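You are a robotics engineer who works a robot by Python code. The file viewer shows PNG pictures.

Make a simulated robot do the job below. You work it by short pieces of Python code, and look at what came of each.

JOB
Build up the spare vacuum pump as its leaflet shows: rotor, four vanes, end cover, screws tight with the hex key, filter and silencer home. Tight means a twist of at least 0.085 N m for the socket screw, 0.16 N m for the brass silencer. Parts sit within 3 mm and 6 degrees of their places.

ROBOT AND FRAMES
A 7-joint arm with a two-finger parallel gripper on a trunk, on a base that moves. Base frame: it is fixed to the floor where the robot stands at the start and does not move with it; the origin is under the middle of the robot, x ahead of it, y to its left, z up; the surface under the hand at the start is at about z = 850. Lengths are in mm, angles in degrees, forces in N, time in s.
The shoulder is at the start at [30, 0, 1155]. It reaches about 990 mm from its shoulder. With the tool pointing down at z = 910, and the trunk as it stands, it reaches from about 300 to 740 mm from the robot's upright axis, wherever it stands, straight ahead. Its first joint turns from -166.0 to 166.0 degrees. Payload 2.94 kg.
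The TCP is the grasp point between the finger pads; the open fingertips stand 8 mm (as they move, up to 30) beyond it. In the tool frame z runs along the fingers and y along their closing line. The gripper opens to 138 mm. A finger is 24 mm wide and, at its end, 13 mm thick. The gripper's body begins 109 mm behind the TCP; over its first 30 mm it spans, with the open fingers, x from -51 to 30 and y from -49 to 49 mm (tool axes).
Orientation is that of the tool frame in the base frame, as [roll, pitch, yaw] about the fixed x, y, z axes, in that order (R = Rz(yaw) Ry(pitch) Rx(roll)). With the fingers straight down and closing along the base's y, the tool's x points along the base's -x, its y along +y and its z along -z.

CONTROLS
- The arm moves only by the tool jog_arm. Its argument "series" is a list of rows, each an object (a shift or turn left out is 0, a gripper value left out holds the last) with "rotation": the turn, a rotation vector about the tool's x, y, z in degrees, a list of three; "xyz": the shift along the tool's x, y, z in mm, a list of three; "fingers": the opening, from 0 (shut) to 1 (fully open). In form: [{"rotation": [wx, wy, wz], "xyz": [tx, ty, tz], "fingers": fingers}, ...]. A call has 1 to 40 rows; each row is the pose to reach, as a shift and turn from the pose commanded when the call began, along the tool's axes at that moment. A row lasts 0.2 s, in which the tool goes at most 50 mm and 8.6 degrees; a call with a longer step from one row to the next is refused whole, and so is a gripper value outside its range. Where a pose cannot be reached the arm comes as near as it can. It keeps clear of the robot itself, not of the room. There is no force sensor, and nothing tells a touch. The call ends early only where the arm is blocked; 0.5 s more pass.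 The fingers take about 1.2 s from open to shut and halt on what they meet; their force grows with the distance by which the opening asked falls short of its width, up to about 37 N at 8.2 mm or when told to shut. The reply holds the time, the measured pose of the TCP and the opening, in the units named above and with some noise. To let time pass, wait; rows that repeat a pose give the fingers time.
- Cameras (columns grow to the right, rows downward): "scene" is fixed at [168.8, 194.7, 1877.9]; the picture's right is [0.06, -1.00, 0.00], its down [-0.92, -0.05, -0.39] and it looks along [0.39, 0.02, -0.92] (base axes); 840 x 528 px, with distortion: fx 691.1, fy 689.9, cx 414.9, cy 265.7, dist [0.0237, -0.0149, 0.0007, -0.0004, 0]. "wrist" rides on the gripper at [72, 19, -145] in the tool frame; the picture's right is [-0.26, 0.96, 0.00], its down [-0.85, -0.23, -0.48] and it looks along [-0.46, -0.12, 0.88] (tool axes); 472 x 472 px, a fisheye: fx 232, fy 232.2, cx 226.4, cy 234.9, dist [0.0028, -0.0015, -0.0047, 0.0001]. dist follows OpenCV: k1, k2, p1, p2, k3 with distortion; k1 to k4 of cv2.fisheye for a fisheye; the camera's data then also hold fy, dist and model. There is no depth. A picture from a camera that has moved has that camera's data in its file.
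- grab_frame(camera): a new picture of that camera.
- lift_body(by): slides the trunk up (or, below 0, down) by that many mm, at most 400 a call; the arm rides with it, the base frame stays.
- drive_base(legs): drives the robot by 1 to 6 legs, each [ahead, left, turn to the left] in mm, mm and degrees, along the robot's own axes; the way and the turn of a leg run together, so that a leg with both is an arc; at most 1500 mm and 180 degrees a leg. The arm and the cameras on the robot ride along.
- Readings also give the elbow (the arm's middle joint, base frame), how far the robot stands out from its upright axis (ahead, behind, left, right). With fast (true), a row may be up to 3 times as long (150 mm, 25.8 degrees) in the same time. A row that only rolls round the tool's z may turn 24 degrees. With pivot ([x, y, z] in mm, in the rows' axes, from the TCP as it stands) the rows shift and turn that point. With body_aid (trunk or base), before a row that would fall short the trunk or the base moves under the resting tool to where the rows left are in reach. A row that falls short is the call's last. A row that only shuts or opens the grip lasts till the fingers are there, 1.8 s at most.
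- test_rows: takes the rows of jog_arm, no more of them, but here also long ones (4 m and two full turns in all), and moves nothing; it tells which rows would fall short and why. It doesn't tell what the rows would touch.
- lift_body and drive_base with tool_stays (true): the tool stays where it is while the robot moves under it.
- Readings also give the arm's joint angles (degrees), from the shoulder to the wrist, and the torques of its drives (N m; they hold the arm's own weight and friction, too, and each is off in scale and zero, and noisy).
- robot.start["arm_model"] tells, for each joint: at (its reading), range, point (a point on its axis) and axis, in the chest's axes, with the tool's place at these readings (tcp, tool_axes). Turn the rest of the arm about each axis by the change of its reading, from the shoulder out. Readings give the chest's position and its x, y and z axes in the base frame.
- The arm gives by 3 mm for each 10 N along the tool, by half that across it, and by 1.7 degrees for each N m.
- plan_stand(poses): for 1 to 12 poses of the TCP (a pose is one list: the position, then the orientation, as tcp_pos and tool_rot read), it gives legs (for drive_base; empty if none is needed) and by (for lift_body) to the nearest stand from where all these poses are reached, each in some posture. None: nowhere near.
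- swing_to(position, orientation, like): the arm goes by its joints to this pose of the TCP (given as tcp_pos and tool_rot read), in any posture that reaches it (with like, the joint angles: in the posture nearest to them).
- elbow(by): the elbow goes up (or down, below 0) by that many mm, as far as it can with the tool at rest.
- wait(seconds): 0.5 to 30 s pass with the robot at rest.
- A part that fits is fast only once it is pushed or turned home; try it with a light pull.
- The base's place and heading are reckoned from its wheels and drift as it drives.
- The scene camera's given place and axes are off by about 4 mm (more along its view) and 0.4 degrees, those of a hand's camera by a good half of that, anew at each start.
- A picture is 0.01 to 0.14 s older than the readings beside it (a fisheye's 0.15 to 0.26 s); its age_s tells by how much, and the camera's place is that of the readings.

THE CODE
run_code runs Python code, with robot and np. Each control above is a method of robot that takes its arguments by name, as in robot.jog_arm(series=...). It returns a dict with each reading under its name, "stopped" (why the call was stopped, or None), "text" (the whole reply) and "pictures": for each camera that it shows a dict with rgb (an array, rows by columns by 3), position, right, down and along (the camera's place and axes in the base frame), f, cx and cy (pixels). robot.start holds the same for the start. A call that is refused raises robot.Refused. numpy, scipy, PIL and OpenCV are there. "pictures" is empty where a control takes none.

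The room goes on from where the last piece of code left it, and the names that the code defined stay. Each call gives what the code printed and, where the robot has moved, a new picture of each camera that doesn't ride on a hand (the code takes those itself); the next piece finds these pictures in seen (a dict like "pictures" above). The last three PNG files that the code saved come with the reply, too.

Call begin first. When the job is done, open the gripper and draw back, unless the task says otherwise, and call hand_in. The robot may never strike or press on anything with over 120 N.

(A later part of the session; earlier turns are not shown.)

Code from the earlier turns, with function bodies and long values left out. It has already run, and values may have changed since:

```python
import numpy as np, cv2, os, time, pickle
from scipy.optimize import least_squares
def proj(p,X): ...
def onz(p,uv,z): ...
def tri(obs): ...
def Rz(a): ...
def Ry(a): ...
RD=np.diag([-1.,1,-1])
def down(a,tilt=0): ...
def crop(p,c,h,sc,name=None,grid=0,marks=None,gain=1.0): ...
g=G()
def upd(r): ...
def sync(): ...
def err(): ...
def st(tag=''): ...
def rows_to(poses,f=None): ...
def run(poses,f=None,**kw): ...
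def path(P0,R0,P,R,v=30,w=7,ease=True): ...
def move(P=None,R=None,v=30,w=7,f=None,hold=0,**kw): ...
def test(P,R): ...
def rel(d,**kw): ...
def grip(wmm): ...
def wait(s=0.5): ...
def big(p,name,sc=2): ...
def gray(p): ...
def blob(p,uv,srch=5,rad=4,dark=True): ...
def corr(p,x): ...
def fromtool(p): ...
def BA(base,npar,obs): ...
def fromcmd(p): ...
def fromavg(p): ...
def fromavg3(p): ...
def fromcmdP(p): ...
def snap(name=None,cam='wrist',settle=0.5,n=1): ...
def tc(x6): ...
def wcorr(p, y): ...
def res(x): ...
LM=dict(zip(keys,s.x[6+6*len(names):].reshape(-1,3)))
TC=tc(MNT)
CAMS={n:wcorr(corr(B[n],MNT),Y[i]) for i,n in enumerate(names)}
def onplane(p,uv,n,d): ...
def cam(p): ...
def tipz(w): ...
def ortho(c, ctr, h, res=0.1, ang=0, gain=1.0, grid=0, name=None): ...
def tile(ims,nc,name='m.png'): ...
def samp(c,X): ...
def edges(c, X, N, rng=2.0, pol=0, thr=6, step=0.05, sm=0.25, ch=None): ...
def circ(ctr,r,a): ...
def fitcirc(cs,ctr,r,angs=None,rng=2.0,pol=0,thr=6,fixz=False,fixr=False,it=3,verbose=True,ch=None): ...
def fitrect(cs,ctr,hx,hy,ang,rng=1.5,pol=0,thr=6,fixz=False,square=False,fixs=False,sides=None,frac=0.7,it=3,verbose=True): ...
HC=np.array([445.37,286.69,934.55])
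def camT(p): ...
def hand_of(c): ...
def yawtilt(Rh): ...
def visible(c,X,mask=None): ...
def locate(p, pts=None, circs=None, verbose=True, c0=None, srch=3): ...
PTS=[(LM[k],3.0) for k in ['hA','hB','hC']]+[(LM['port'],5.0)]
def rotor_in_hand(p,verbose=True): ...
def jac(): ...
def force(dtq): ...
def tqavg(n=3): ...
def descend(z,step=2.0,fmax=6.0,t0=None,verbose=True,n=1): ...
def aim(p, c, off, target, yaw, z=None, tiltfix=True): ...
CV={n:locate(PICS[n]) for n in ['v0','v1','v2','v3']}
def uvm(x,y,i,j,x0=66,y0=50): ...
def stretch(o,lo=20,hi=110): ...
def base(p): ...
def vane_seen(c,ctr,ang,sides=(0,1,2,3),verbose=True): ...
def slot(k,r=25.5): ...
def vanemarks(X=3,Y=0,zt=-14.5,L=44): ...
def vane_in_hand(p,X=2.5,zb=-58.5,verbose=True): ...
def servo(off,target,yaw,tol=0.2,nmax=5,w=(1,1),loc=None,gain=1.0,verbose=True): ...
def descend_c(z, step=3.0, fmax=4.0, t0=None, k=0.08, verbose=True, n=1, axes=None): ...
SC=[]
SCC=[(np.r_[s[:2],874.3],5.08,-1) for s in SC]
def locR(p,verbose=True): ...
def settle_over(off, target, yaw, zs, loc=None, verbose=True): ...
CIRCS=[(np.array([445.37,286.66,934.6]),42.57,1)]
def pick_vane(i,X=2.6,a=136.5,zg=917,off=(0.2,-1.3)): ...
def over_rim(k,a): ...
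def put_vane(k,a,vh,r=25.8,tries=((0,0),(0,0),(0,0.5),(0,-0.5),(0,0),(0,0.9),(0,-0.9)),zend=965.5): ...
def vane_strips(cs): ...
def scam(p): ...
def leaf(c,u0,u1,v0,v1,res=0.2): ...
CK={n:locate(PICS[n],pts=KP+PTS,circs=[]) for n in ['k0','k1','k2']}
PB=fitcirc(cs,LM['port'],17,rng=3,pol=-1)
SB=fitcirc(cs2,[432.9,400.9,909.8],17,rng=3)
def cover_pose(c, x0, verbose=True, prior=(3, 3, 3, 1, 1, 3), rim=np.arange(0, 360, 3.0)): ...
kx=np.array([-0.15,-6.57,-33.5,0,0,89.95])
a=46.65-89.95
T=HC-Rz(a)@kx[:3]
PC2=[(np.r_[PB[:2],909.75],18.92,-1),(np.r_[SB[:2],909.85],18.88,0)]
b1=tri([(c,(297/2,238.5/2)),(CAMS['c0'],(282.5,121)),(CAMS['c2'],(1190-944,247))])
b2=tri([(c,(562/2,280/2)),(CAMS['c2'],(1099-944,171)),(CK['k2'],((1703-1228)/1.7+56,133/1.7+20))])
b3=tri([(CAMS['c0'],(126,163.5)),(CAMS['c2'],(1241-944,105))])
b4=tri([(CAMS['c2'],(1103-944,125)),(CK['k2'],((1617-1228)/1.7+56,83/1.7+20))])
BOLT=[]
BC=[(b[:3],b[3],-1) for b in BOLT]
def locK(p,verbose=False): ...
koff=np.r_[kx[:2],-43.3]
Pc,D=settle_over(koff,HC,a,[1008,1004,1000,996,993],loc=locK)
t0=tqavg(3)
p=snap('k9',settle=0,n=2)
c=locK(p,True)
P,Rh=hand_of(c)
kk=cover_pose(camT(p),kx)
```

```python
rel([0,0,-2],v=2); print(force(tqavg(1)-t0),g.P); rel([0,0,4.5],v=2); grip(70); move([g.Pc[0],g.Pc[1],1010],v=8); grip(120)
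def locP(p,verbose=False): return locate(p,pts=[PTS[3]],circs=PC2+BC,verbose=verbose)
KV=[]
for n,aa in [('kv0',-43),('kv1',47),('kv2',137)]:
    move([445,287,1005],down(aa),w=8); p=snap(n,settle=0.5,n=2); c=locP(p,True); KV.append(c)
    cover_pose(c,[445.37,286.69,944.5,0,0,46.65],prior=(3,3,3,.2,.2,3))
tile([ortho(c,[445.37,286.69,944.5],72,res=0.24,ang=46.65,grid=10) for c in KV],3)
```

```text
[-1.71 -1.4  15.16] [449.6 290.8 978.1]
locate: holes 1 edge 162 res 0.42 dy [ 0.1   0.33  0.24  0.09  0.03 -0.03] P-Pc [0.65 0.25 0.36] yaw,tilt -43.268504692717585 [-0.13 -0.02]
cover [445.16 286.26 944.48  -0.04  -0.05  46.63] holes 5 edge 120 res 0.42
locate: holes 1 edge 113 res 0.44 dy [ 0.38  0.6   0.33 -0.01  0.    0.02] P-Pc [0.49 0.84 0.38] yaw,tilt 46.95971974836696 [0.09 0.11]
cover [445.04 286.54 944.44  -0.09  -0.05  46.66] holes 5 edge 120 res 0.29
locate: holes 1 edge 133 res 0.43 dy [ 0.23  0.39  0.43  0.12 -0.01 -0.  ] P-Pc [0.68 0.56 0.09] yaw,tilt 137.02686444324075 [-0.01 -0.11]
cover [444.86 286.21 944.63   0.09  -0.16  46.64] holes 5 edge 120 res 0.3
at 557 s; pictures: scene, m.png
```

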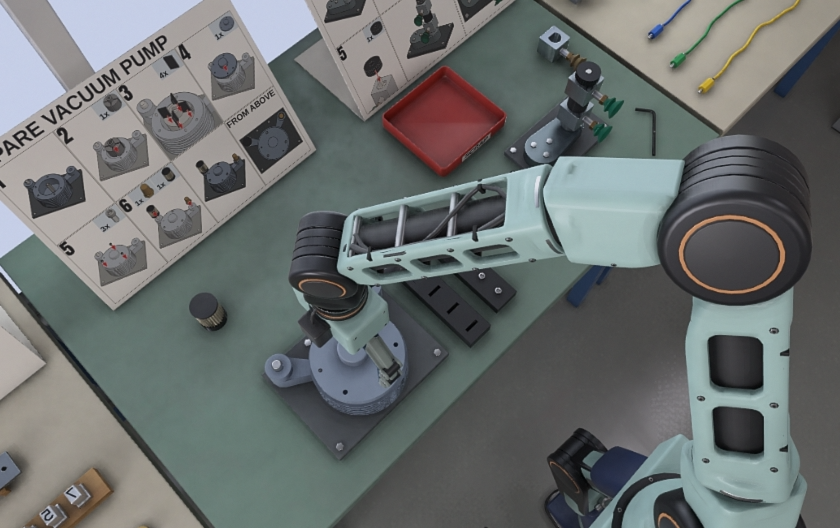

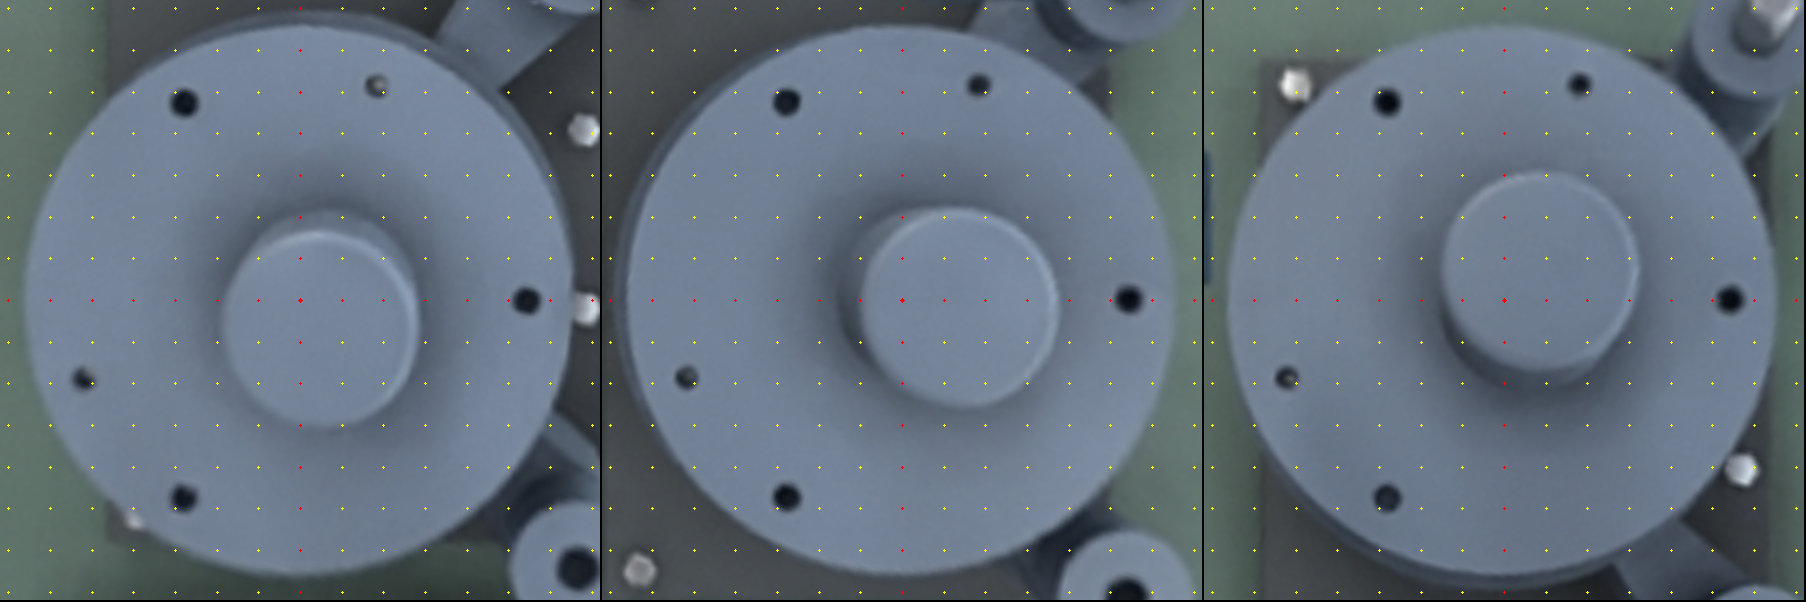

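```python
KT=np.array([445.02,286.34,944.5])
KPTS=[(KT+Rz(46.65+an)@[54.75,0,0],3.2) for an in (0,120,240)]
KCIRC=[(KT,65.82,0)]
rk=fitrect([CV[n] for n in CV],[610.3,121,868],69,17.5,46.6,pol=0,rng=3,thr=4); 
rk=fitrect([CV[n] for n in CV],rk[:3],rk[3],rk[4],rk[5],pol=0,rng=1.5,thr=4)
a=136.6; S=np.r_[SC[0][:2],874.3]
move([g.Pc[0],g.Pc[1],1020]); move([S[0]+0.3,S[1]-1.3,1000],down(a)); grip(22); move([g.Pc[0],g.Pc[1],915],v=15)
def locS(p,verbose=False,idx=(0,1,2)): return locate(p,pts=[PTS[3]],circs=[SCC[i] for i in idx]+[BC[2]],verbose=verbose)
p=snap('s0',settle=0.5,n=2); c=locS(p,True); P,Rh=hand_of(c); print(Rh.T@(S-P))
crop(p,(200,200),(130,100),4,'m.png',gain=1.5);
```

```text
rect [609.48 120.38 868.4   71.09  21.88  46.68] n 1278 med 0.16
rect [609.41 120.31 868.41  70.99  21.88  46.67] n 1266 med 0.153
locate: holes 0 edge 61 res 0.46 dy [-0.52  1.9   0.22 -0.05 -0.31  0.04] P-Pc [-0.66  2.27 -0.35] yaw,tilt 136.62853359081848 [-0.12 -0.13]
[ -0.92   0.58 -40.35]
at 565 s; pictures: scene, m.png
```

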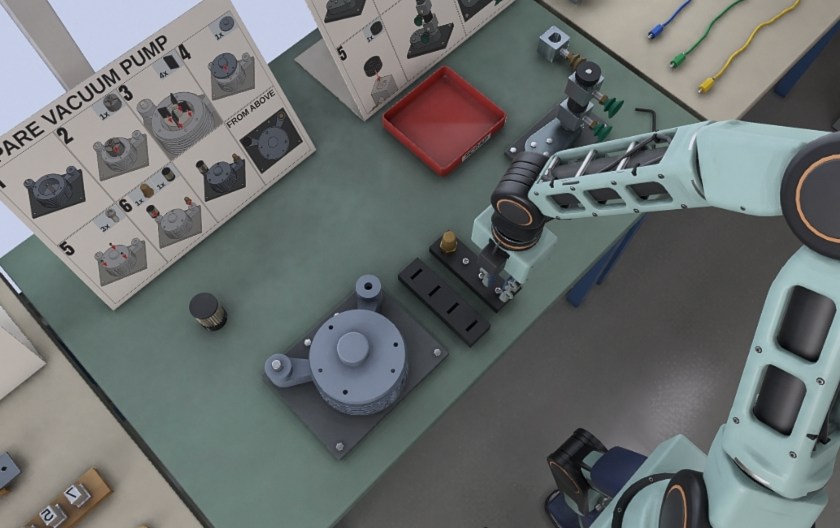

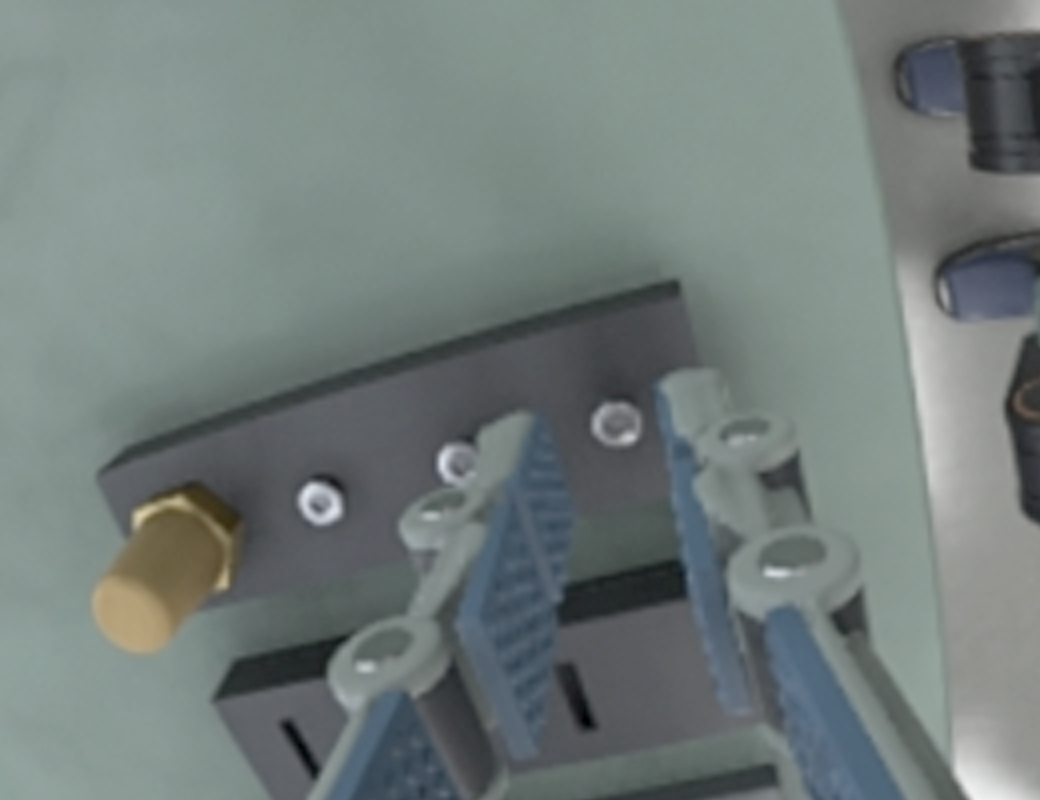

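```python
h9=r'''
def locate(p,pts=None,circs=None,lines=(),verbose=True,c0=None,srch=3):
    c0=cam(p) if c0 is None else c0; y=np.zeros(6)
    pts=PTS if pts is None else pts; circs=CIRCS if circs is None else circs
    for it in range(3):
        c=wcorr(c0,y); c.pop('_co',None); ob=[]; oe=[]; ol=[]
        for X,r_ in pts:
            if not visible(c,X[None])[0] or hidden(c,X[None])[0]: continue
            rp=r_*232/np.linalg.norm(X-c['position'])
            b=blob(c,proj(c,X)[0],srch=srch if it==0 else 1,rad=int(np.ceil(rp*1.15+1)))
            if b is not None and b[1]>30 and b[2]<b[1]*0.14 and 0.6<b[3]/rp<1.3: ob.append((X,b[0]))
        for ctr,r_,pol in circs:
            X,N=circ(ctr,r_,np.arange(0,360,max(3.,120/r_))); v=visible(c,X)&~hidden(c,X); X=X[v];N=N[v]
            if len(X)==0: continue
            E,ok,m=edges(c,X,N,2.8 if it==0 else 1.2,pol,8)
            if ok.sum(): oe.append((ctr,r_,proj(c,E[ok])))
        for X,n,pol in lines:
            v=visible(c,X)&~hidden(c,X); X=X[v]
            if len(X)==0: continue
            E,ok,m=edges(c,X,np.tile(n,(len(X),1)),2.8 if it==0 else 1.2,pol,6)
            if ok.sum(): ol.append((X[0],n,proj(c,E[ok])))
        def res(y):
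            c=wcorr(c0,y); r=[y[:3]/1.5,y[3:]/0.08]
            r=[np.repeat(np.concatenate(r),4)/2]
            r+=[(proj(c,X)[0]-uv)/0.1 for X,uv in ob]
            for ctr,r_,uv in oe:
                Q=np.atleast_2d(onz(c,uv,ctr[2])); r.append((np.hypot(Q[:,0]-ctr[0],Q[:,1]-ctr[1])-r_)/0.4)
            for X,n,uv in ol: r.append((np.atleast_2d(onz(c,uv,X[2]))-X)@n/0.4)
            return np.concatenate(r)
        def loss(z):
            o=np.vstack([np.log1p(z),1/(1+z),-1/(1+z)**2]); o[:,:24]=np.vstack([z[:24],np.ones(24),np.zeros(24)]); return o
        s=least_squares(res,y,loss=loss,f_scale=1.5); y=s.x
    c=wcorr(c0,y); c.pop('_co',None); P,Rh=hand_of(c)
    if verbose: print('locate: holes',len(ob),'edge',sum(len(o[2]) for o in oe+ol),'res',np.median(np.abs(s.fun[24:])).round(2) if len(s.fun)>24 else None,'dy',y,'P-Pc',P-p['Pc'],'yaw,tilt',*yawtilt(Rh))
    return c
_HM={}
def hidden(c,X):
    # rough mask of the fingers in the hand camera
    w=round(c['w'])
    if w not in _HM:
        m=np.zeros((472,472),np.uint8); tz=tipz(w); h=w/2
        for s in (1,-1):
            for box in ([(x,s*y,z) for x in (-13,13) for y in (h-0.5,h+14) for z in (tz+0.5,tz-25)],[(x,s*y,z) for x in (-14,14) for y in (h-0.5,h+21) for z in (tz-22,tz-70)],[(x,s*y,z) for x in (-14,14) for y,z in ((h,tz-60),(h+22,tz-60),(10,-109),(45,-109))]):
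                cv2.fillConvexPoly(m,cv2.convexHull(proj(TC,np.array(box,float)).round().astype(np.int32)),1)
        _HM[w]=cv2.dilate(m,np.ones((3,3),np.uint8))
    uv=np.clip(proj(c,X).round().astype(int),0,471); return _HM[w][uv[:,1],uv[:,0]]>0
def rectlines(x,pol=0,step=3):
    L=[]
    for j in range(4):
        Rm=Rz(x[5]+90*j); h,l=(x[3],x[4]) if j%2==0 else (x[4],x[3]); t=np.arange(-l+3,l-2,step)
        L.append((x[:3]+np.c_[h+0*t,t,0*t]@Rm.T,Rm[:,0],pol))
    return L
'''
open('h9.py','w').write(h9); exec(h9)
vrk=fitrect([CV[n] for n in CV],[558,167,870.4],80,20,46.6,pol=0,rng=3,thr=4); vrk=fitrect([CV[n] for n in CV],vrk[:3],vrk[3],vrk[4],vrk[5],pol=0,thr=4)
RL=rectlines(rk)+rectlines(vrk)
SIDX=[0,1,2]
def locS(p,verbose=False): return locate(p,pts=[PTS[3]],circs=[SCC[i] for i in SIDX]+[BC[2]],lines=RL,verbose=verbose)
c=locS(p,True); P,Rh=hand_of(c); print(Rh.T@(S-P))
grip(16); move(np.r_[g.Pc[:2]+0.7*(S-P)[:2],902],v=5); t0=tqavg(3)
for i in range(9):
    rel([0,0,-1]); F=force(tqavg(1)-t0); p=snap('s1',settle=0); c=locS(p); P,Rh=hand_of(c); print(g.Pc[2],'P',P,'screw in hand',Rh.T@(S-P),'F',F)
    if F[2]>3: break
```

```text
rect [557.78 166.7  870.95  79.27  21.85  46.78] n 1514 med 0.3
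rect [557.79 166.68 871.    79.26  21.85  46.73] n 1481 med 0.248
locate: holes 0 edge 120 res 0.36 dy [-0.2   1.72  0.95  0.02  0.05 -0.  ] P-Pc [-0.35  2.09  0.38] yaw,tilt 136.5835854935689 [ 0.24 -0.2 ]
[ -0.8    0.53 -41.07]
901.0 P [574.1   83.54 902.64] screw in hand [ -0.54  -0.08 -28.34] F [ 0.02 -0.23  0.34]
900.0 P [574.03  83.54 901.15] screw in hand [ -0.58  -0.14 -26.84] F [-0.03  0.01 -0.38]
899.0 P [574.08  83.46 900.19] screw in hand [ -0.48  -0.16 -25.89] F [ 0.03  0.   -0.28]
898.0 P [573.99  83.51 899.08] screw in hand [ -0.58  -0.17 -24.77] F [-0.08 -0.06  0.  ]
897.0 P [574.94  82.47 898.45] screw in hand [  0.82  -0.28 -24.15] F [-0.41  0.14  0.85]
896.0 P [574.92  82.49 898.42] screw in hand [  0.82  -0.28 -24.12] F [-0.45 -0.23  2.92]
895.0 P [574.95  82.54 898.43] screw in hand [  0.85  -0.24 -24.13] F [-0.73 -2.6   8.15]
at 575 s; pictures: scene
```

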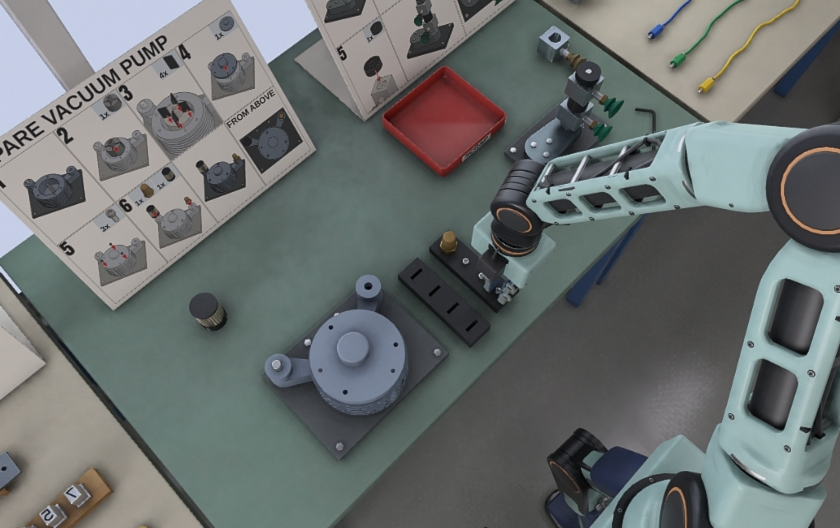

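```python
move([g.Pc[0],g.Pc[1],910],v=4); P0=g.Pc.copy()
def look(loc=None):
    p=snap('t',settle=0.5); c=(loc or locS)(p); P,Rh=hand_of(c); return P
def trial(ds,tag):
    print(tag)
    for d in ds:
        move(g.Pc+np.array(d,float)); P=look(); print('  cmd',g.Pc-P0,'true-cmd',P-g.Pc,'read-true',g.P-P)
print(look()-g.Pc)
trial([[0,0,0]]*4,'same'); trial([[0.3,0,0]]*8,'x'); trial([[0,0.3,0]]*6,'y'); trial([[0,0,1]]*6,'z'); trial([[-0.3,0,0]]*8,'-x')
```

```text
[0.18 2.13 0.2 ]
same
  cmd [0. 0. 0.] true-cmd [0.13 2.01 0.21] read-true [ 1.09 -1.29 -0.51]
  cmd [0. 0. 0.] true-cmd [0.12 2.06 0.14] read-true [ 1.1  -1.24 -0.44]
  cmd [0. 0. 0.] true-cmd [0.18 2.02 0.23] read-true [ 1.04 -1.3  -0.53]
  cmd [0. 0. 0.] true-cmd [0.15 2.03 0.17] read-true [ 1.07 -1.31 -0.47]
x
  cmd [0.3 0.  0. ] true-cmd [-0.13  2.03  0.23] read-true [ 1.05 -1.21 -0.53]
  cmd [0.6 0.  0. ] true-cmd [-0.4   1.96  0.32] read-true [ 1.02 -1.24 -0.62]
  cmd [0.9 0.  0. ] true-cmd [0.19 2.2  1.12] read-true [ 1.43 -0.58 -1.02]
  cmd [1.2 0.  0. ] true-cmd [-0.09  2.12  1.25] read-true [ 1.41 -0.5  -1.15]
  cmd [1.5 0.  0. ] true-cmd [-0.4   2.1   1.27] read-true [ 1.42 -0.48 -1.17]
  cmd [1.8 0.  0. ] true-cmd [0.3  2.13 1.31] read-true [ 1.62 -1.91 -1.01]
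  cmd [2.1 0.  0. ] true-cmd [-0.05  2.14  1.24] read-true [ 1.67 -1.81 -0.94]
  cmd [2.4 0.  0. ] true-cmd [-0.42  2.11  0.25] read-true [ 0.64 -0.59 -2.35]
y
  cmd [2.4 0.3 0. ] true-cmd [-0.42  1.93  0.13] read-true [ 0.64 -0.71 -2.23]
  cmd [2.4 0.6 0. ] true-cmd [-0.39  1.63  0.1 ] read-true [ 0.71 -0.71 -2.2 ]
  cmd [2.4 0.9 0. ] true-cmd [-0.41  2.27  1.31] read-true [ 0.83 -0.65 -2.31]
  cmd [2.4 1.2 0. ] true-cmd [-0.41  1.92  1.26] read-true [ 0.83 -0.6  -2.36]
  cmd [2.4 1.5 0. ] true-cmd [-0.43  1.7   1.17] read-true [ 0.85 -0.68 -2.27]
  cmd [2.4 1.8 0. ] true-cmd [-0.46  1.37  1.2 ] read-true [ 0.88 -0.65 -2.3 ]
z
  cmd [2.4 1.8 1. ] true-cmd [-0.39  1.4   1.14] read-true [ 1.01 -2.98 -1.64]
  cmd [2.4 1.8 2. ] true-cmd [-0.36  1.42  1.31] read-true [ 1.48 -1.   -2.81]
  cmd [2.4 1.8 3. ] true-cmd [-0.47  1.38  1.18] read-true [ 1.99 -0.96 -1.78]
  cmd [2.4 1.8 4. ] true-cmd [-0.38  1.49  1.13] read-true [ 0.8  -2.17 -1.23]
  cmd [2.4 1.8 5. ] true-cmd [-0.48  1.42  0.23] read-true [ 0.9  -2.1  -1.43]
  cmd [2.4 1.8 6. ] true-cmd [-0.46  1.49  0.53] read-true [ 1.98 -1.67 -0.83]
-x
  cmd [2.1 1.8 6. ] true-cmd [-0.18  1.51  0.53] read-true [ 2.   -1.69 -0.93]
  cmd [1.8 1.8 6. ] true-cmd [0.11 1.51 0.6 ] read-true [ 1.91 -1.69 -1.  ]
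  cmd [1.5 1.8 6. ] true-cmd [-0.56  1.48  0.55] read-true [ 1.38  0.04 -1.15]
  cmd [1.2 1.8 6. ] true-cmd [-0.26  1.49  0.56] read-true [ 1.38  0.03 -1.16]
  cmd [0.9 1.8 6. ] true-cmd [0.07 1.48 0.63] read-true [ 1.45  0.04 -1.23]
  cmd [0.6 1.8 6. ] true-cmd [-0.65  1.66  0.2 ] read-true [ 1.87 -1.54 -0.9 ]
  cmd [0.3 1.8 6. ] true-cmd [-0.35  1.55  0.26] read-true [ 1.87 -1.43 -0.96]
  cmd [0.  1.8 6. ] true-cmd [-0.05  1.54  0.28] read-true [ 1.87 -1.32 -0.98]
at 605 s; pictures: scene
```

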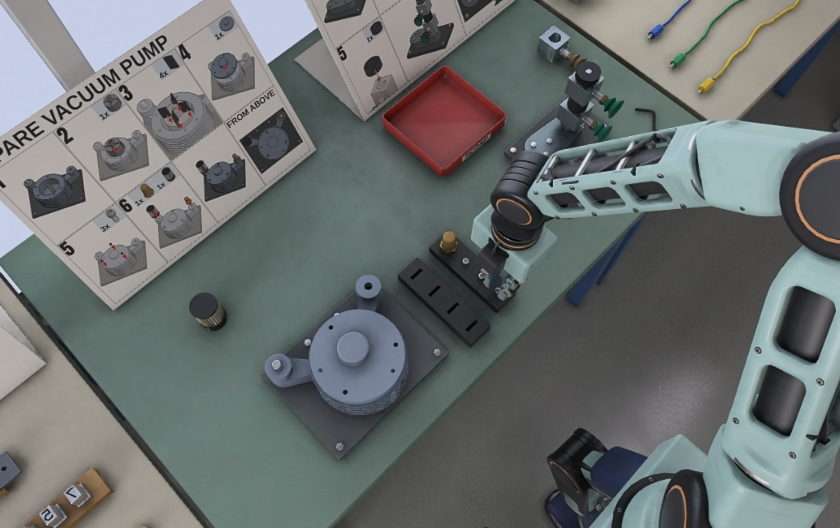

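```python
def iservo(off,target,loc,nmax=4,usez=True,verbose=True,tol=0.58):
    for i in range(nmax):
        p=snap('sv',settle=0.5); c=loc(p); P,Rh=hand_of(c); e=P+Rh@np.array(off,float)-np.array(target,float)
        if verbose: print('  servo e',e,'yaw %.2f'%yawtilt(Rh)[0],'tilt',yawtilt(Rh)[1])
        d=-np.round(e)*(np.abs(e)>tol)
        if not usez: d[2]=0
        if not d.any() or i==nmax-1: break
        rel(d,v=3)
    return p,c,e
def pick_screw(i,a=136.6):
    S=np.r_[SC[i][:2],874.3]
    iservo([0,0,-32],S,locS)
    rel([0,0,-7],v=3); p,c,e=iservo([0,0,-24.8],S,locS); P,Rh=hand_of(c); h=Rh.T@(S-P); print('screw in hand',h)
    t0=tqavg(2); grip(0); print('w',g.w,'F',force(tqavg(1)-t0)); p2=snap('s2',settle=0,n=2); SIDX.remove(i)
    rel([0,0,3],v=2); F=force(tqavg(1)-t0); print('F',F); assert abs(F[2])<3
    rel([0,0,22],v=4); print('F',force(tqavg(1)-t0),g.w); rel([0,0,30],v=10)
    return h,p,p2
move([P0[0],P0[1],907],v=4); grip(15)
h,pa,pb=pick_screw(0)
p=snap('s3',settle=0.5,n=3)
tile([crop(q,(222,205),(25,25),12,gain=1.4,grid=10) for q in (pa,pb,p)],3)
```

```text
servo e [-0.47  0.08  0.65] yaw 136.56 tilt [ 0.21 -0.17]
  servo e [-0.45  0.14  0.54] yaw 136.56 tilt [ 0.2  -0.18]
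  servo e [-0.29  0.2   0.51] yaw 136.64 tilt [ 0.26 -0.2 ]
screw in hand [ -0.36  -0.05 -25.31]
w 9.8 F [ 0.1  -0.    0.05]
F [ 0.04 -0.2   0.59]
F [-0.19 -0.2   0.91] 9.8
at 620 s; pictures: scene, m.png
```

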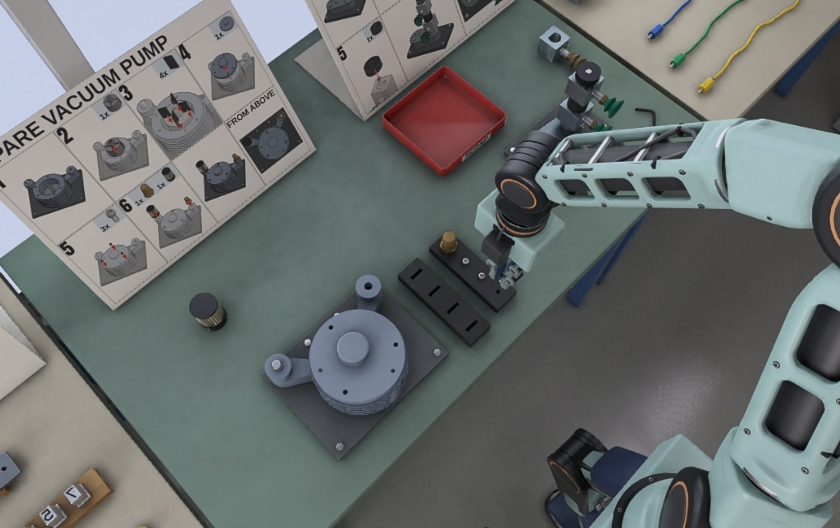

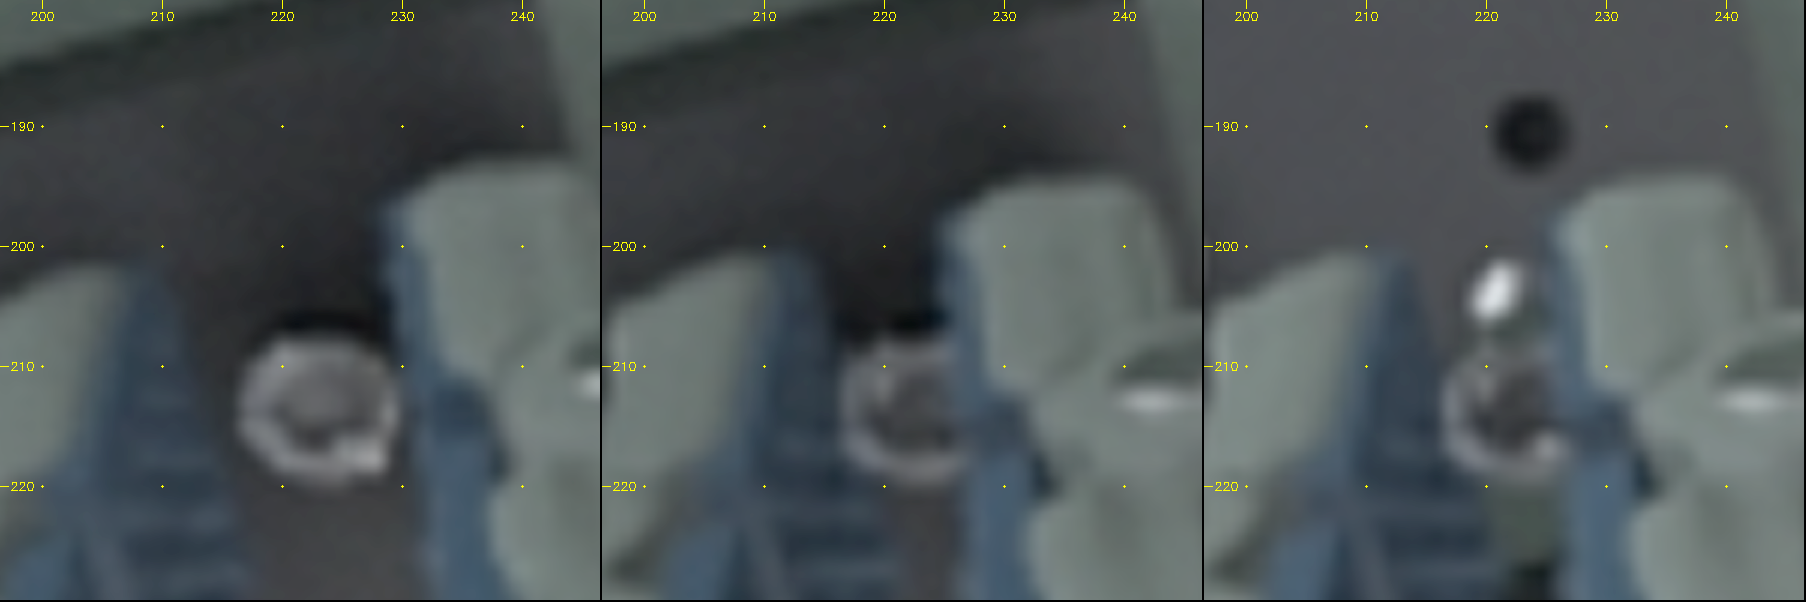

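```python
cT=camT(p)
for z in (-43,-45,-47,-49,-51): print(z,proj(cT,[[-3.36,-0.05,z],[-2.6,-0.05,z]]).round(1).tolist())
def locC(p,verbose=False): return locate(p,pts=KPTS+[PTS[3]],circs=KCIRC+PC2,verbose=verbose)
H=KPTS[2][0]; print(H); a=136.6
move([g.Pc[0],g.Pc[1],1015]); move([H[0]+6,H[1]+9,1015],down(a)); rel([0,0,-13],v=6)
p=snap('s4',settle=0.5,n=3); c=locC(p,True)
def screwmarks(h,L): 
    return np.vstack([circ([h[0],h[1],h[2]],5,np.arange(0,360,30.))[0],circ([h[0],h[1],h[2]-6-L],3,np.arange(90,271,30.))[0]])
tile([crop(p,(222,205),(25,25),14,gain=1.2,grid=10,marks=proj(camT(p),screwmarks(h,16))),crop(p,(222,205),(25,25),14,gain=1.2)],2)
```

```text
-43 [[222.3, 202.3], [222.5, 203.1]]
-45 [[222.3, 201.5], [222.5, 202.3]]
-47 [[222.3, 200.7], [222.6, 201.5]]
-49 [[222.4, 199.9], [222.6, 200.7]]
-51 [[222.4, 199.1], [222.6, 199.9]]
[460.71 233.89 944.5 ]
locate: holes 1 edge 111 res 0.25 dy [ 0.14 -0.26  0.11  0.02 -0.03  0.04] P-Pc [-0.   -0.21  0.29] yaw,tilt 136.65064683086197 [ 0.17 -0.16]
at 627 s; pictures: scene, m.png
```

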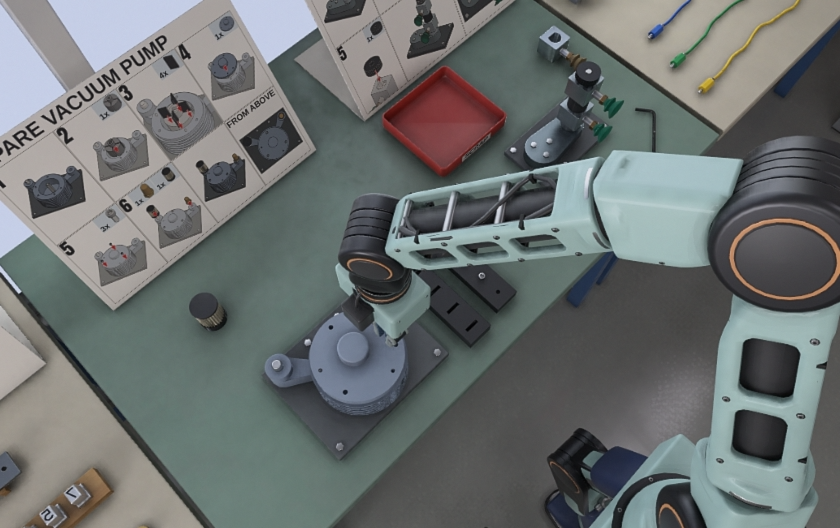

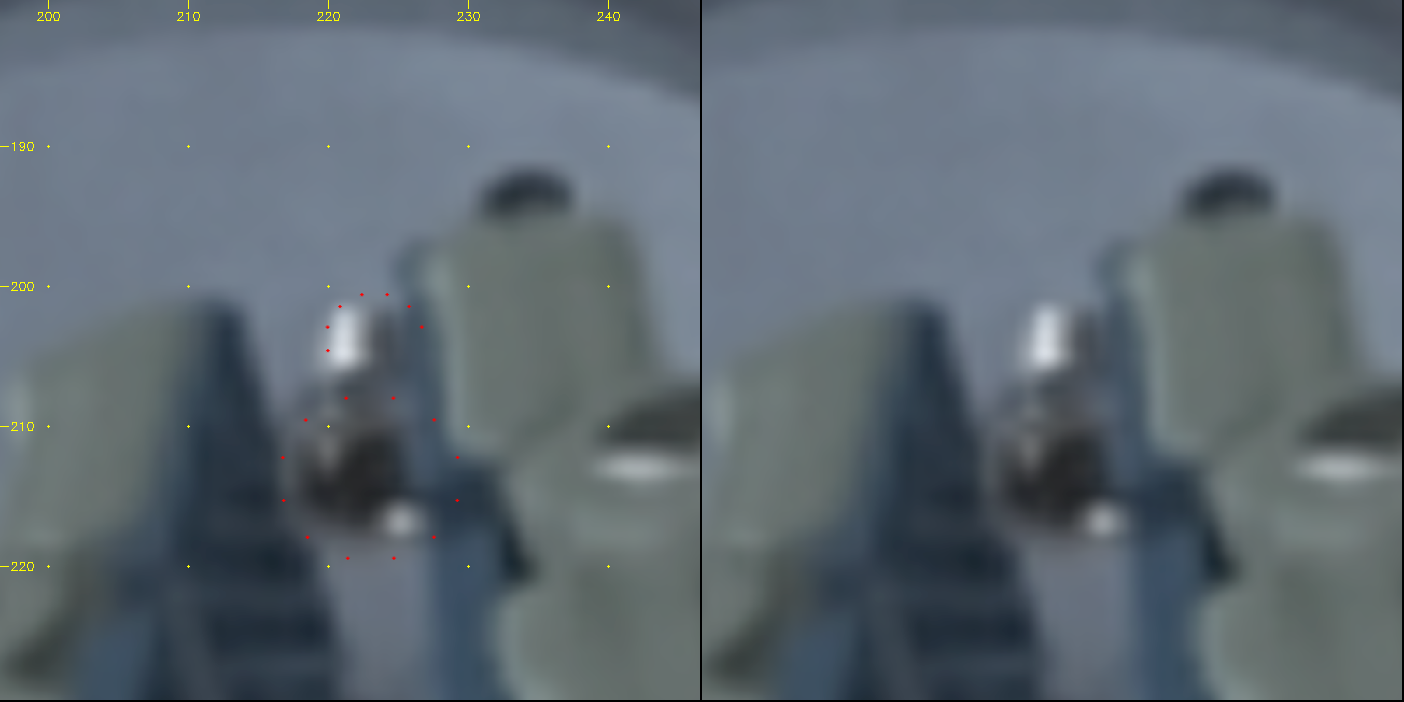

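```python
def idescend(n,fmax,t0,step=1,loc=None,off=None,target=None):
    for i in range(n):
        rel([0,0,-step],v=3); F=force(tqavg(1)-t0); s=''
        if loc:
            p=snap('t',settle=0); c=loc(p); P,Rh=hand_of(c); s=P+Rh@np.array(off)-target
        print('  z %.1f'%g.Pc[2],'F',F,s)
        if F[2]>fmax: return True
    return False
soff=np.array([h[0],h[1],h[2]-22])
move([H[0]-0.3,H[1]+0.3,g.Pc[2]],v=5)
p,c,e=iservo(soff,H+[0,0,3],locC); t0=tqavg(3)
hit=idescend(18,3,t0,loc=locC,off=soff,target=H)
p=snap('s5',settle=0,n=2); crop(p,(222,205),(30,30),12,'m.png',gain=1.3);
```

```text
servo e [0.15 0.92 7.3 ] yaw 136.66 tilt [ 0.18 -0.2 ]
  servo e [-0.38 -0.56  0.51] yaw 136.64 tilt [ 0.25 -0.16]
  z 994.0 F [ 0.02  0.03 -0.43] [-0.45 -0.54  2.49]
  z 993.0 F [-0.09  0.11 -0.57] [-0.35 -0.59  1.35]
  z 992.0 F [-0.    0.02 -0.33] [-0.35 -0.51  0.31]
  z 991.0 F [-0.17  0.02 -0.62] [-0.36 -0.58 -0.64]
  z 990.0 F [-0.12  0.01 -0.51] [-0.39 -0.58 -1.68]
  z 989.0 F [-0.01  0.07 -0.76] [-0.36 -0.66 -2.88]
  z 988.0 F [-0.15  0.11 -0.01] [ 0.02  0.08 -4.26]
  z 987.0 F [-0.02  0.05 -1.13] [-0.06 -0.07 -5.07]
  z 986.0 F [-0.09  0.07 -0.77] [ 1.03 -0.01 -5.99]
  z 985.0 F [ 0.08  0.03 -0.76] [ 0.97 -0.02 -7.27]
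  z 984.0 F [ 0.06  0.13 -1.24] [ 0.98  0.08 -8.45]
  z 983.0 F [ 0.15  0.16 -1.06] [ 1.22 -0.01 -9.52]
  z 982.0 F [-0.74 -0.05 -0.37] [  0.86   0.09 -10.69]
  z 981.0 F [-0.84  0.04 -0.6 ] [  0.92   0.16 -10.77]
  z 980.0 F [-1.36  0.02  0.11] [  0.54   0.18 -11.79]
  z 979.0 F [-0.88 -0.32  1.84] [  0.53   0.17 -11.76]
  z 978.0 F [-0.98  1.03  4.99] [  0.53   0.15 -11.73]
at 650 s; pictures: scene, m.png
```

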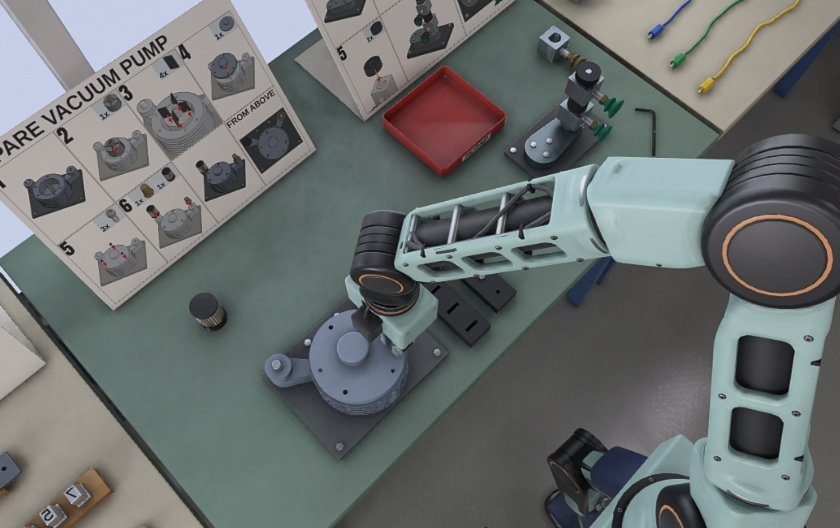

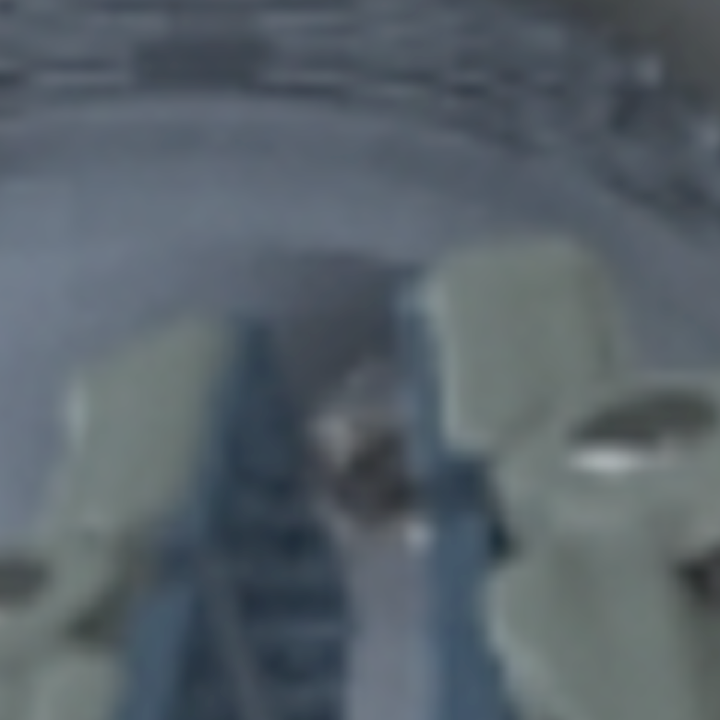

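```python
def roll(da,w=15):
    return move(g.Pc,Rz(da)@g.Rc,w=w)
def yawc(): return yawtilt(g.Rc@RD.T)[0]
def report(t0,loc,off,target,tag=''):
    tq=tqavg(2); F=force(tq-t0); p=snap('t',settle=0); c=loc(p); P,Rh=hand_of(c); e=P+Rh@np.array(off)-target
    print(tag,'yaw %.1f/%.1f'%(yawc(),yawtilt(Rh)[0]),'j7 %.0f'%g.q[6],'T7 %.3f'%tq[6],'e',e,'F',F,'w',g.w); return tq,F,e
t0s=t0.copy(); rel([0,0,1])
for i in range(4):
    roll(-50); tq,F,e=report(t0s,locC,soff,H)
    if abs(tq[6])>0.12: break
```

```text
yaw 86.6/86.8 j7 -13 T7 -0.025 e [  0.34   0.14 -11.69] F [0.48 1.86 3.74] w 9.8
 yaw 36.6/36.5 j7 32 T7 -0.010 e [  0.04   0.14 -12.04] F [-0.21  0.21  1.3 ] w 9.8
 yaw -13.4/-13.5 j7 77 T7 0.005 e [ -0.16   0.39 -11.98] F [-0.07  0.74  0.14] w 9.6
 yaw -63.4/-63.5 j7 121 T7 -0.015 e [ -0.08   0.86 -11.99] F [-0.62  2.56 -0.27] w 9.6
at 661 s; pictures: scene
```

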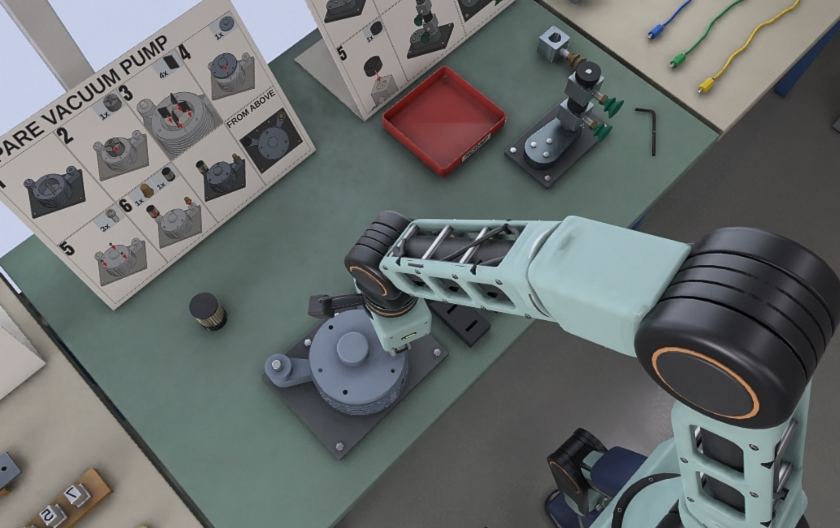

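```python
rel([0,-1,-1]); report(t0s,locC,soff,H)
roll(-40); report(t0s,locC,soff,H)
rel([0,0,1]); report(t0s,locC,soff,H,'up'); rel([0,0,1]); report(t0s,locC,soff,H,'up'); rel([0,0,1]); report(t0s,locC,soff,H,'up'); st()
```

```text
yaw -63.4/-63.5 j7 121 T7 -0.010 e [ -0.08   0.88 -12.03] F [-0.93  2.36  2.17] w 9.6
 yaw -103.4/-103.5 j7 158 T7 -0.005 e [  0.32   0.87 -12.22] F [-0.75  4.39  1.4 ] w 9.6
up yaw -103.4/-103.4 j7 158 T7 -0.005 e [  0.31   0.8  -12.16] F [-0.53  3.16 -0.63] w 9.6
up yaw -103.4/-103.3 j7 158 T7 -0.020 e [  0.31   0.78 -12.16] F [-0.25  3.67 -3.25] w 9.6
up yaw -103.4/-103.3 j7 158 T7 -0.025 e [  0.31   0.78 -12.18] F [-0.02  3.88 -5.3 ] w 9.6
 t 668.6 P [460.9 234.1 979.4] rpy [-180.0, -0.2, 76.8] w 9.6 e [ 0.49  1.91 -1.6 ] [ 0.19 -0.05  0.2 ] q [ -5.6  19.3   1.9 117.5  -0.8  43.  158.4] tq [  0.17 -13.83  -0.67  -5.38  -0.27   0.82  -0.05] cz 1154.6
at 669 s; pictures: scene
```

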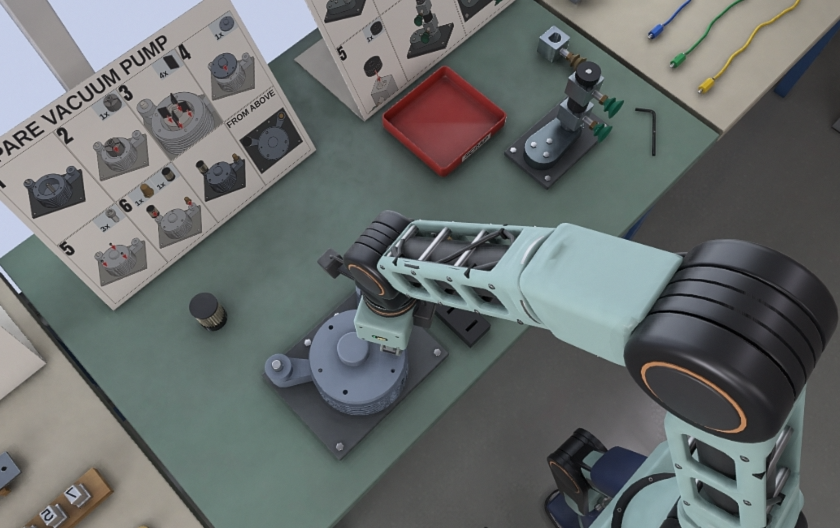

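```python
rel([0,0,-2]); grip(20)
HT=np.r_[LM['hA'][:2],944.5]
def rollto(y0,y1,w=22):
    n=int(np.ceil(abs(y1-y0)/150))
    for i in range(n): roll((y1-y0)/n,w=w)
move([g.Pc[0],g.Pc[1]+1,g.Pc[2]-2]); rollto(-103.4,216.6); st()
p,c,e=iservo([0,0,-32],HT,locC); t0s=tqavg(3)
grip(0); report(t0s,locC,[0,0,-32],HT,'shut')
for i in range(4):
    roll(-80); tq,F,e=report(t0s,locC,[0,0,-32],HT)
    if abs(tq[6]-t0s[6])>0.06: break
```

```text
t 676.0 P [462.6 233.9 977.1] rpy [179.9, 0.0, 36.9] w 19.7 e [2.19 0.71 0.1 ] [-0.08 -0.06  0.3 ] q [  47.4   41.5   70.8  117.3  -47.9   57.6 -121.4] tq [ -0.77 -11.88   5.51  -5.17  -0.09  -0.09   0.01] cz 1155.1 
  servo e [0.09 0.05 0.47] yaw -143.25 tilt [-0.04  0.  ]
shut yaw -143.4/-143.3 j7 -121 T7 0.010 e [0.13 0.03 0.41] F [-0.09 -0.22 -0.37] w 9.6
 yaw 136.6/136.8 j7 -54 T7 -0.040 e [ 0.02 -0.25  0.26] F [-0.46  0.19  0.16] w 9.6
 yaw 56.6/56.9 j7 13 T7 -0.025 e [-0.11 -0.24  0.17] F [-0.63  0.44 -1.93] w 9.6
 yaw -23.4/-23.1 j7 84 T7 -0.030 e [-0.27 -0.01 -0.25] F [-1.14  2.93 -6.48] w 9.6
 yaw -103.4/-103.2 j7 157 T7 -0.025 e [-0.04  0.12 -0.5 ] F [-1.43  0.65 -7.02] w 9.6
at 693 s; pictures: scene
```

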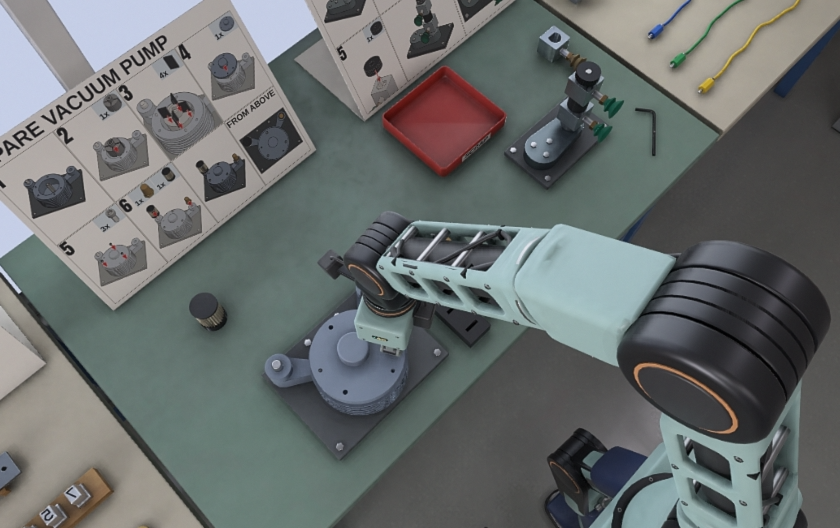

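```python
def stroke(HT,y0,da,ycur,zoff=-32,seg=80,tlim=0.055):
    grip(20); rollto(ycur,y0)
    p,c,e=iservo([0,0,zoff],HT,locC,verbose=False); t0=tqavg(3); grip(0); assert 9<g.w<10.6, g.w
    done=0
    while done<da-1e-6:
        d=min(seg,da-done); roll(-d); done+=d; tq,F,e=report(t0,locC,[0,0,zoff],HT)
        if abs(tq[6]+0.015)>tlim: print('torque up'); return y0-done,True
        dd=np.where(np.abs(F)>np.array([4,4,2.5]),np.sign(F),0)
        if dd.any() and done<da: rel(dd)
    return y0-done,False
y=-103.4
for k in range(2):
    y,tt=stroke(HT,216.6,320,y)
    if tt: break
def touch_z(loc,nmax=12,fmax=2.5):
    t0=tqavg(2)
    for i in range(nmax):
        rel([0,0,-1],v=3); F=force(tqavg(1)-t0)
        if F[2]>fmax:
            p=snap('t',settle=0,n=2); P,Rh=hand_of(loc(p)); print('touch',P,F); return P[2]
    return None
grip(20); rel([0,0,12],v=5); rollto(y,46.6); y=46.6; grip(0); iservo([0,0,-28.3-10],HT,locC)
zh=touch_z(locC); rel([0,0,5],v=4); rel(np.round(Rz(46.65-120+90)@[0,0,0]+(KT-HT)*0.0+Rz(46.65+180)@[26,0,0]*0+np.array([-23,8,0])),v=8); zc=touch_z(locC,nmax=16); rel([0,0,16],v=5); print('head above cover',zh-zc)
```

```text
yaw 136.6/136.7 j7 -55 T7 0.020 e [ 0.03 -0.28  0.29] F [-0.73  3.19 -3.52] w 9.0
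 yaw 56.6/56.4 j7 14 T7 -0.005 e [-0.12 -0.31  0.01] F [-0.64  2.85  1.28] w 9.0
 yaw -23.4/-23.5 j7 85 T7 0.005 e [-0.29  0.04 -0.33] F [-1.19  0.75 -0.51] w 8.3
 yaw -103.4/-103.6 j7 158 T7 0.005 e [ 0.06  0.23 -0.53] F [-1.15  4.17 -4.31] w 8.6
 yaw 136.6/136.5 j7 -54 T7 0.030 e [ 0.03 -0.28 -0.73] F [ 1.5  -2.15 -0.76] w 9.5
 yaw 56.6/56.3 j7 14 T7 0.005 e [-0.09 -0.17 -0.87] F [-0.51 -2.63 -5.1 ] w 9.5
 yaw -23.4/-23.5 j7 84 T7 0.040 e [-0.06 -0.01 -1.25] F [-1.31  0.51 -0.8 ] w 9.5
 yaw -103.4/-103.3 j7 157 T7 -0.055 e [-0.13  0.07 -1.4 ] F [-0.5   0.24 -4.35] w 9.5
  servo e [-0.21  0.16  3.93] yaw 46.79 tilt [ 0.12 -0.06]
  servo e [-0.21  0.54 -0.24] yaw 46.81 tilt [ 0.11 -0.03]
touch [460.91 234.38 979.37] [0.05 0.41 2.63]
touch [438.02 242.51 971.79] [0.09 0.04 5.36]
head above cover 7.588283851903611
at 773 s; pictures: scene
```

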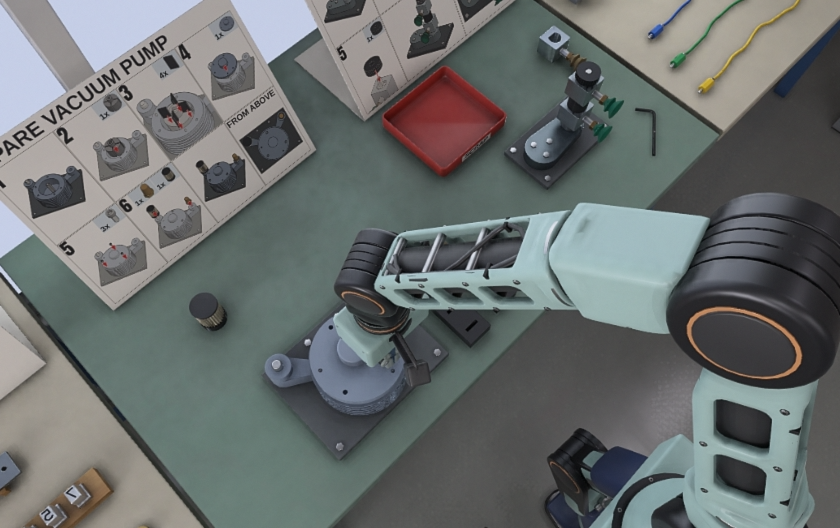

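```python
grip(20); move([HT[0]-0.4,HT[1]-0.6,g.Pc[2]],v=8); rollto(46.6,216.6); y=216.6; iservo([0,0,-31],HT+[0,0,10],locC); rel([0,0,-10],v=4)
y,tt=stroke(HT,216.6,320,y,zoff=-31,seg=40)
grip(20); rel([0,0,14],v=5); rollto(y,46.6); y=46.6; grip(0); iservo([0,0,-27.3-10],HT,locC)
zh=touch_z(locC); rel([0,0,10],v=4); print('head above cover',zh-zc); grip(20)
```

```text
servo e [-0.14  0.42 -0.49] yaw -143.32 tilt [0.14 0.02]
 yaw 176.6/176.7 j7 -90 T7 -0.010 e [ 0.58 -0.26  0.06] F [ 2.57  0.59 -2.46] w 10.0
 yaw 136.6/137.0 j7 -58 T7 -0.040 e [ 0.25 -0.46  0.07] F [-0.57 -0.38 -3.48] w 10.0
 yaw 96.6/96.9 j7 -24 T7 -0.015 e [ 0.08 -0.56 -0.3 ] F [-1.04 -0.07  1.65] w 10.0
 yaw 56.6/56.6 j7 12 T7 -0.050 e [-0.3  -0.56 -0.31] F [-0.84  0.42 -2.13] w 10.0
 yaw 16.6/16.5 j7 47 T7 -0.005 e [-0.58 -0.17 -0.6 ] F [-3.09  0.79 -2.43] w 10.0
 yaw -23.4/-23.4 j7 84 T7 -0.035 e [-0.59  0.12 -0.39] F [-0.87  0.45 -3.3 ] w 10.0
 yaw -63.4/-63.3 j7 119 T7 -0.025 e [-0.37  0.49 -0.49] F [-3.33  2.87  1.49] w 10.0
 yaw -103.4/-103.3 j7 156 T7 0.015 e [ 0.12  0.52 -0.67] F [-0.85  3.35 -1.6 ] w 10.0
  servo e [ 0.45 -0.82  6.25] yaw 46.76 tilt [-0.04 -0.13]
  servo e [-0.22  0.62  1.11] yaw 46.72 tilt [-0.04 -0.1 ]
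  servo e [-0.16 -0.55 -0.83] yaw 46.74 tilt [ 0.02 -0.12]
  servo e [-0.1  -0.36  0.16] yaw 46.77 tilt [ 0.01 -0.12]
touch [461.86 234.09 978.43] [-0.21  1.14  2.51]
head above cover 6.649081382548616
at 824 s; pictures: scene
```

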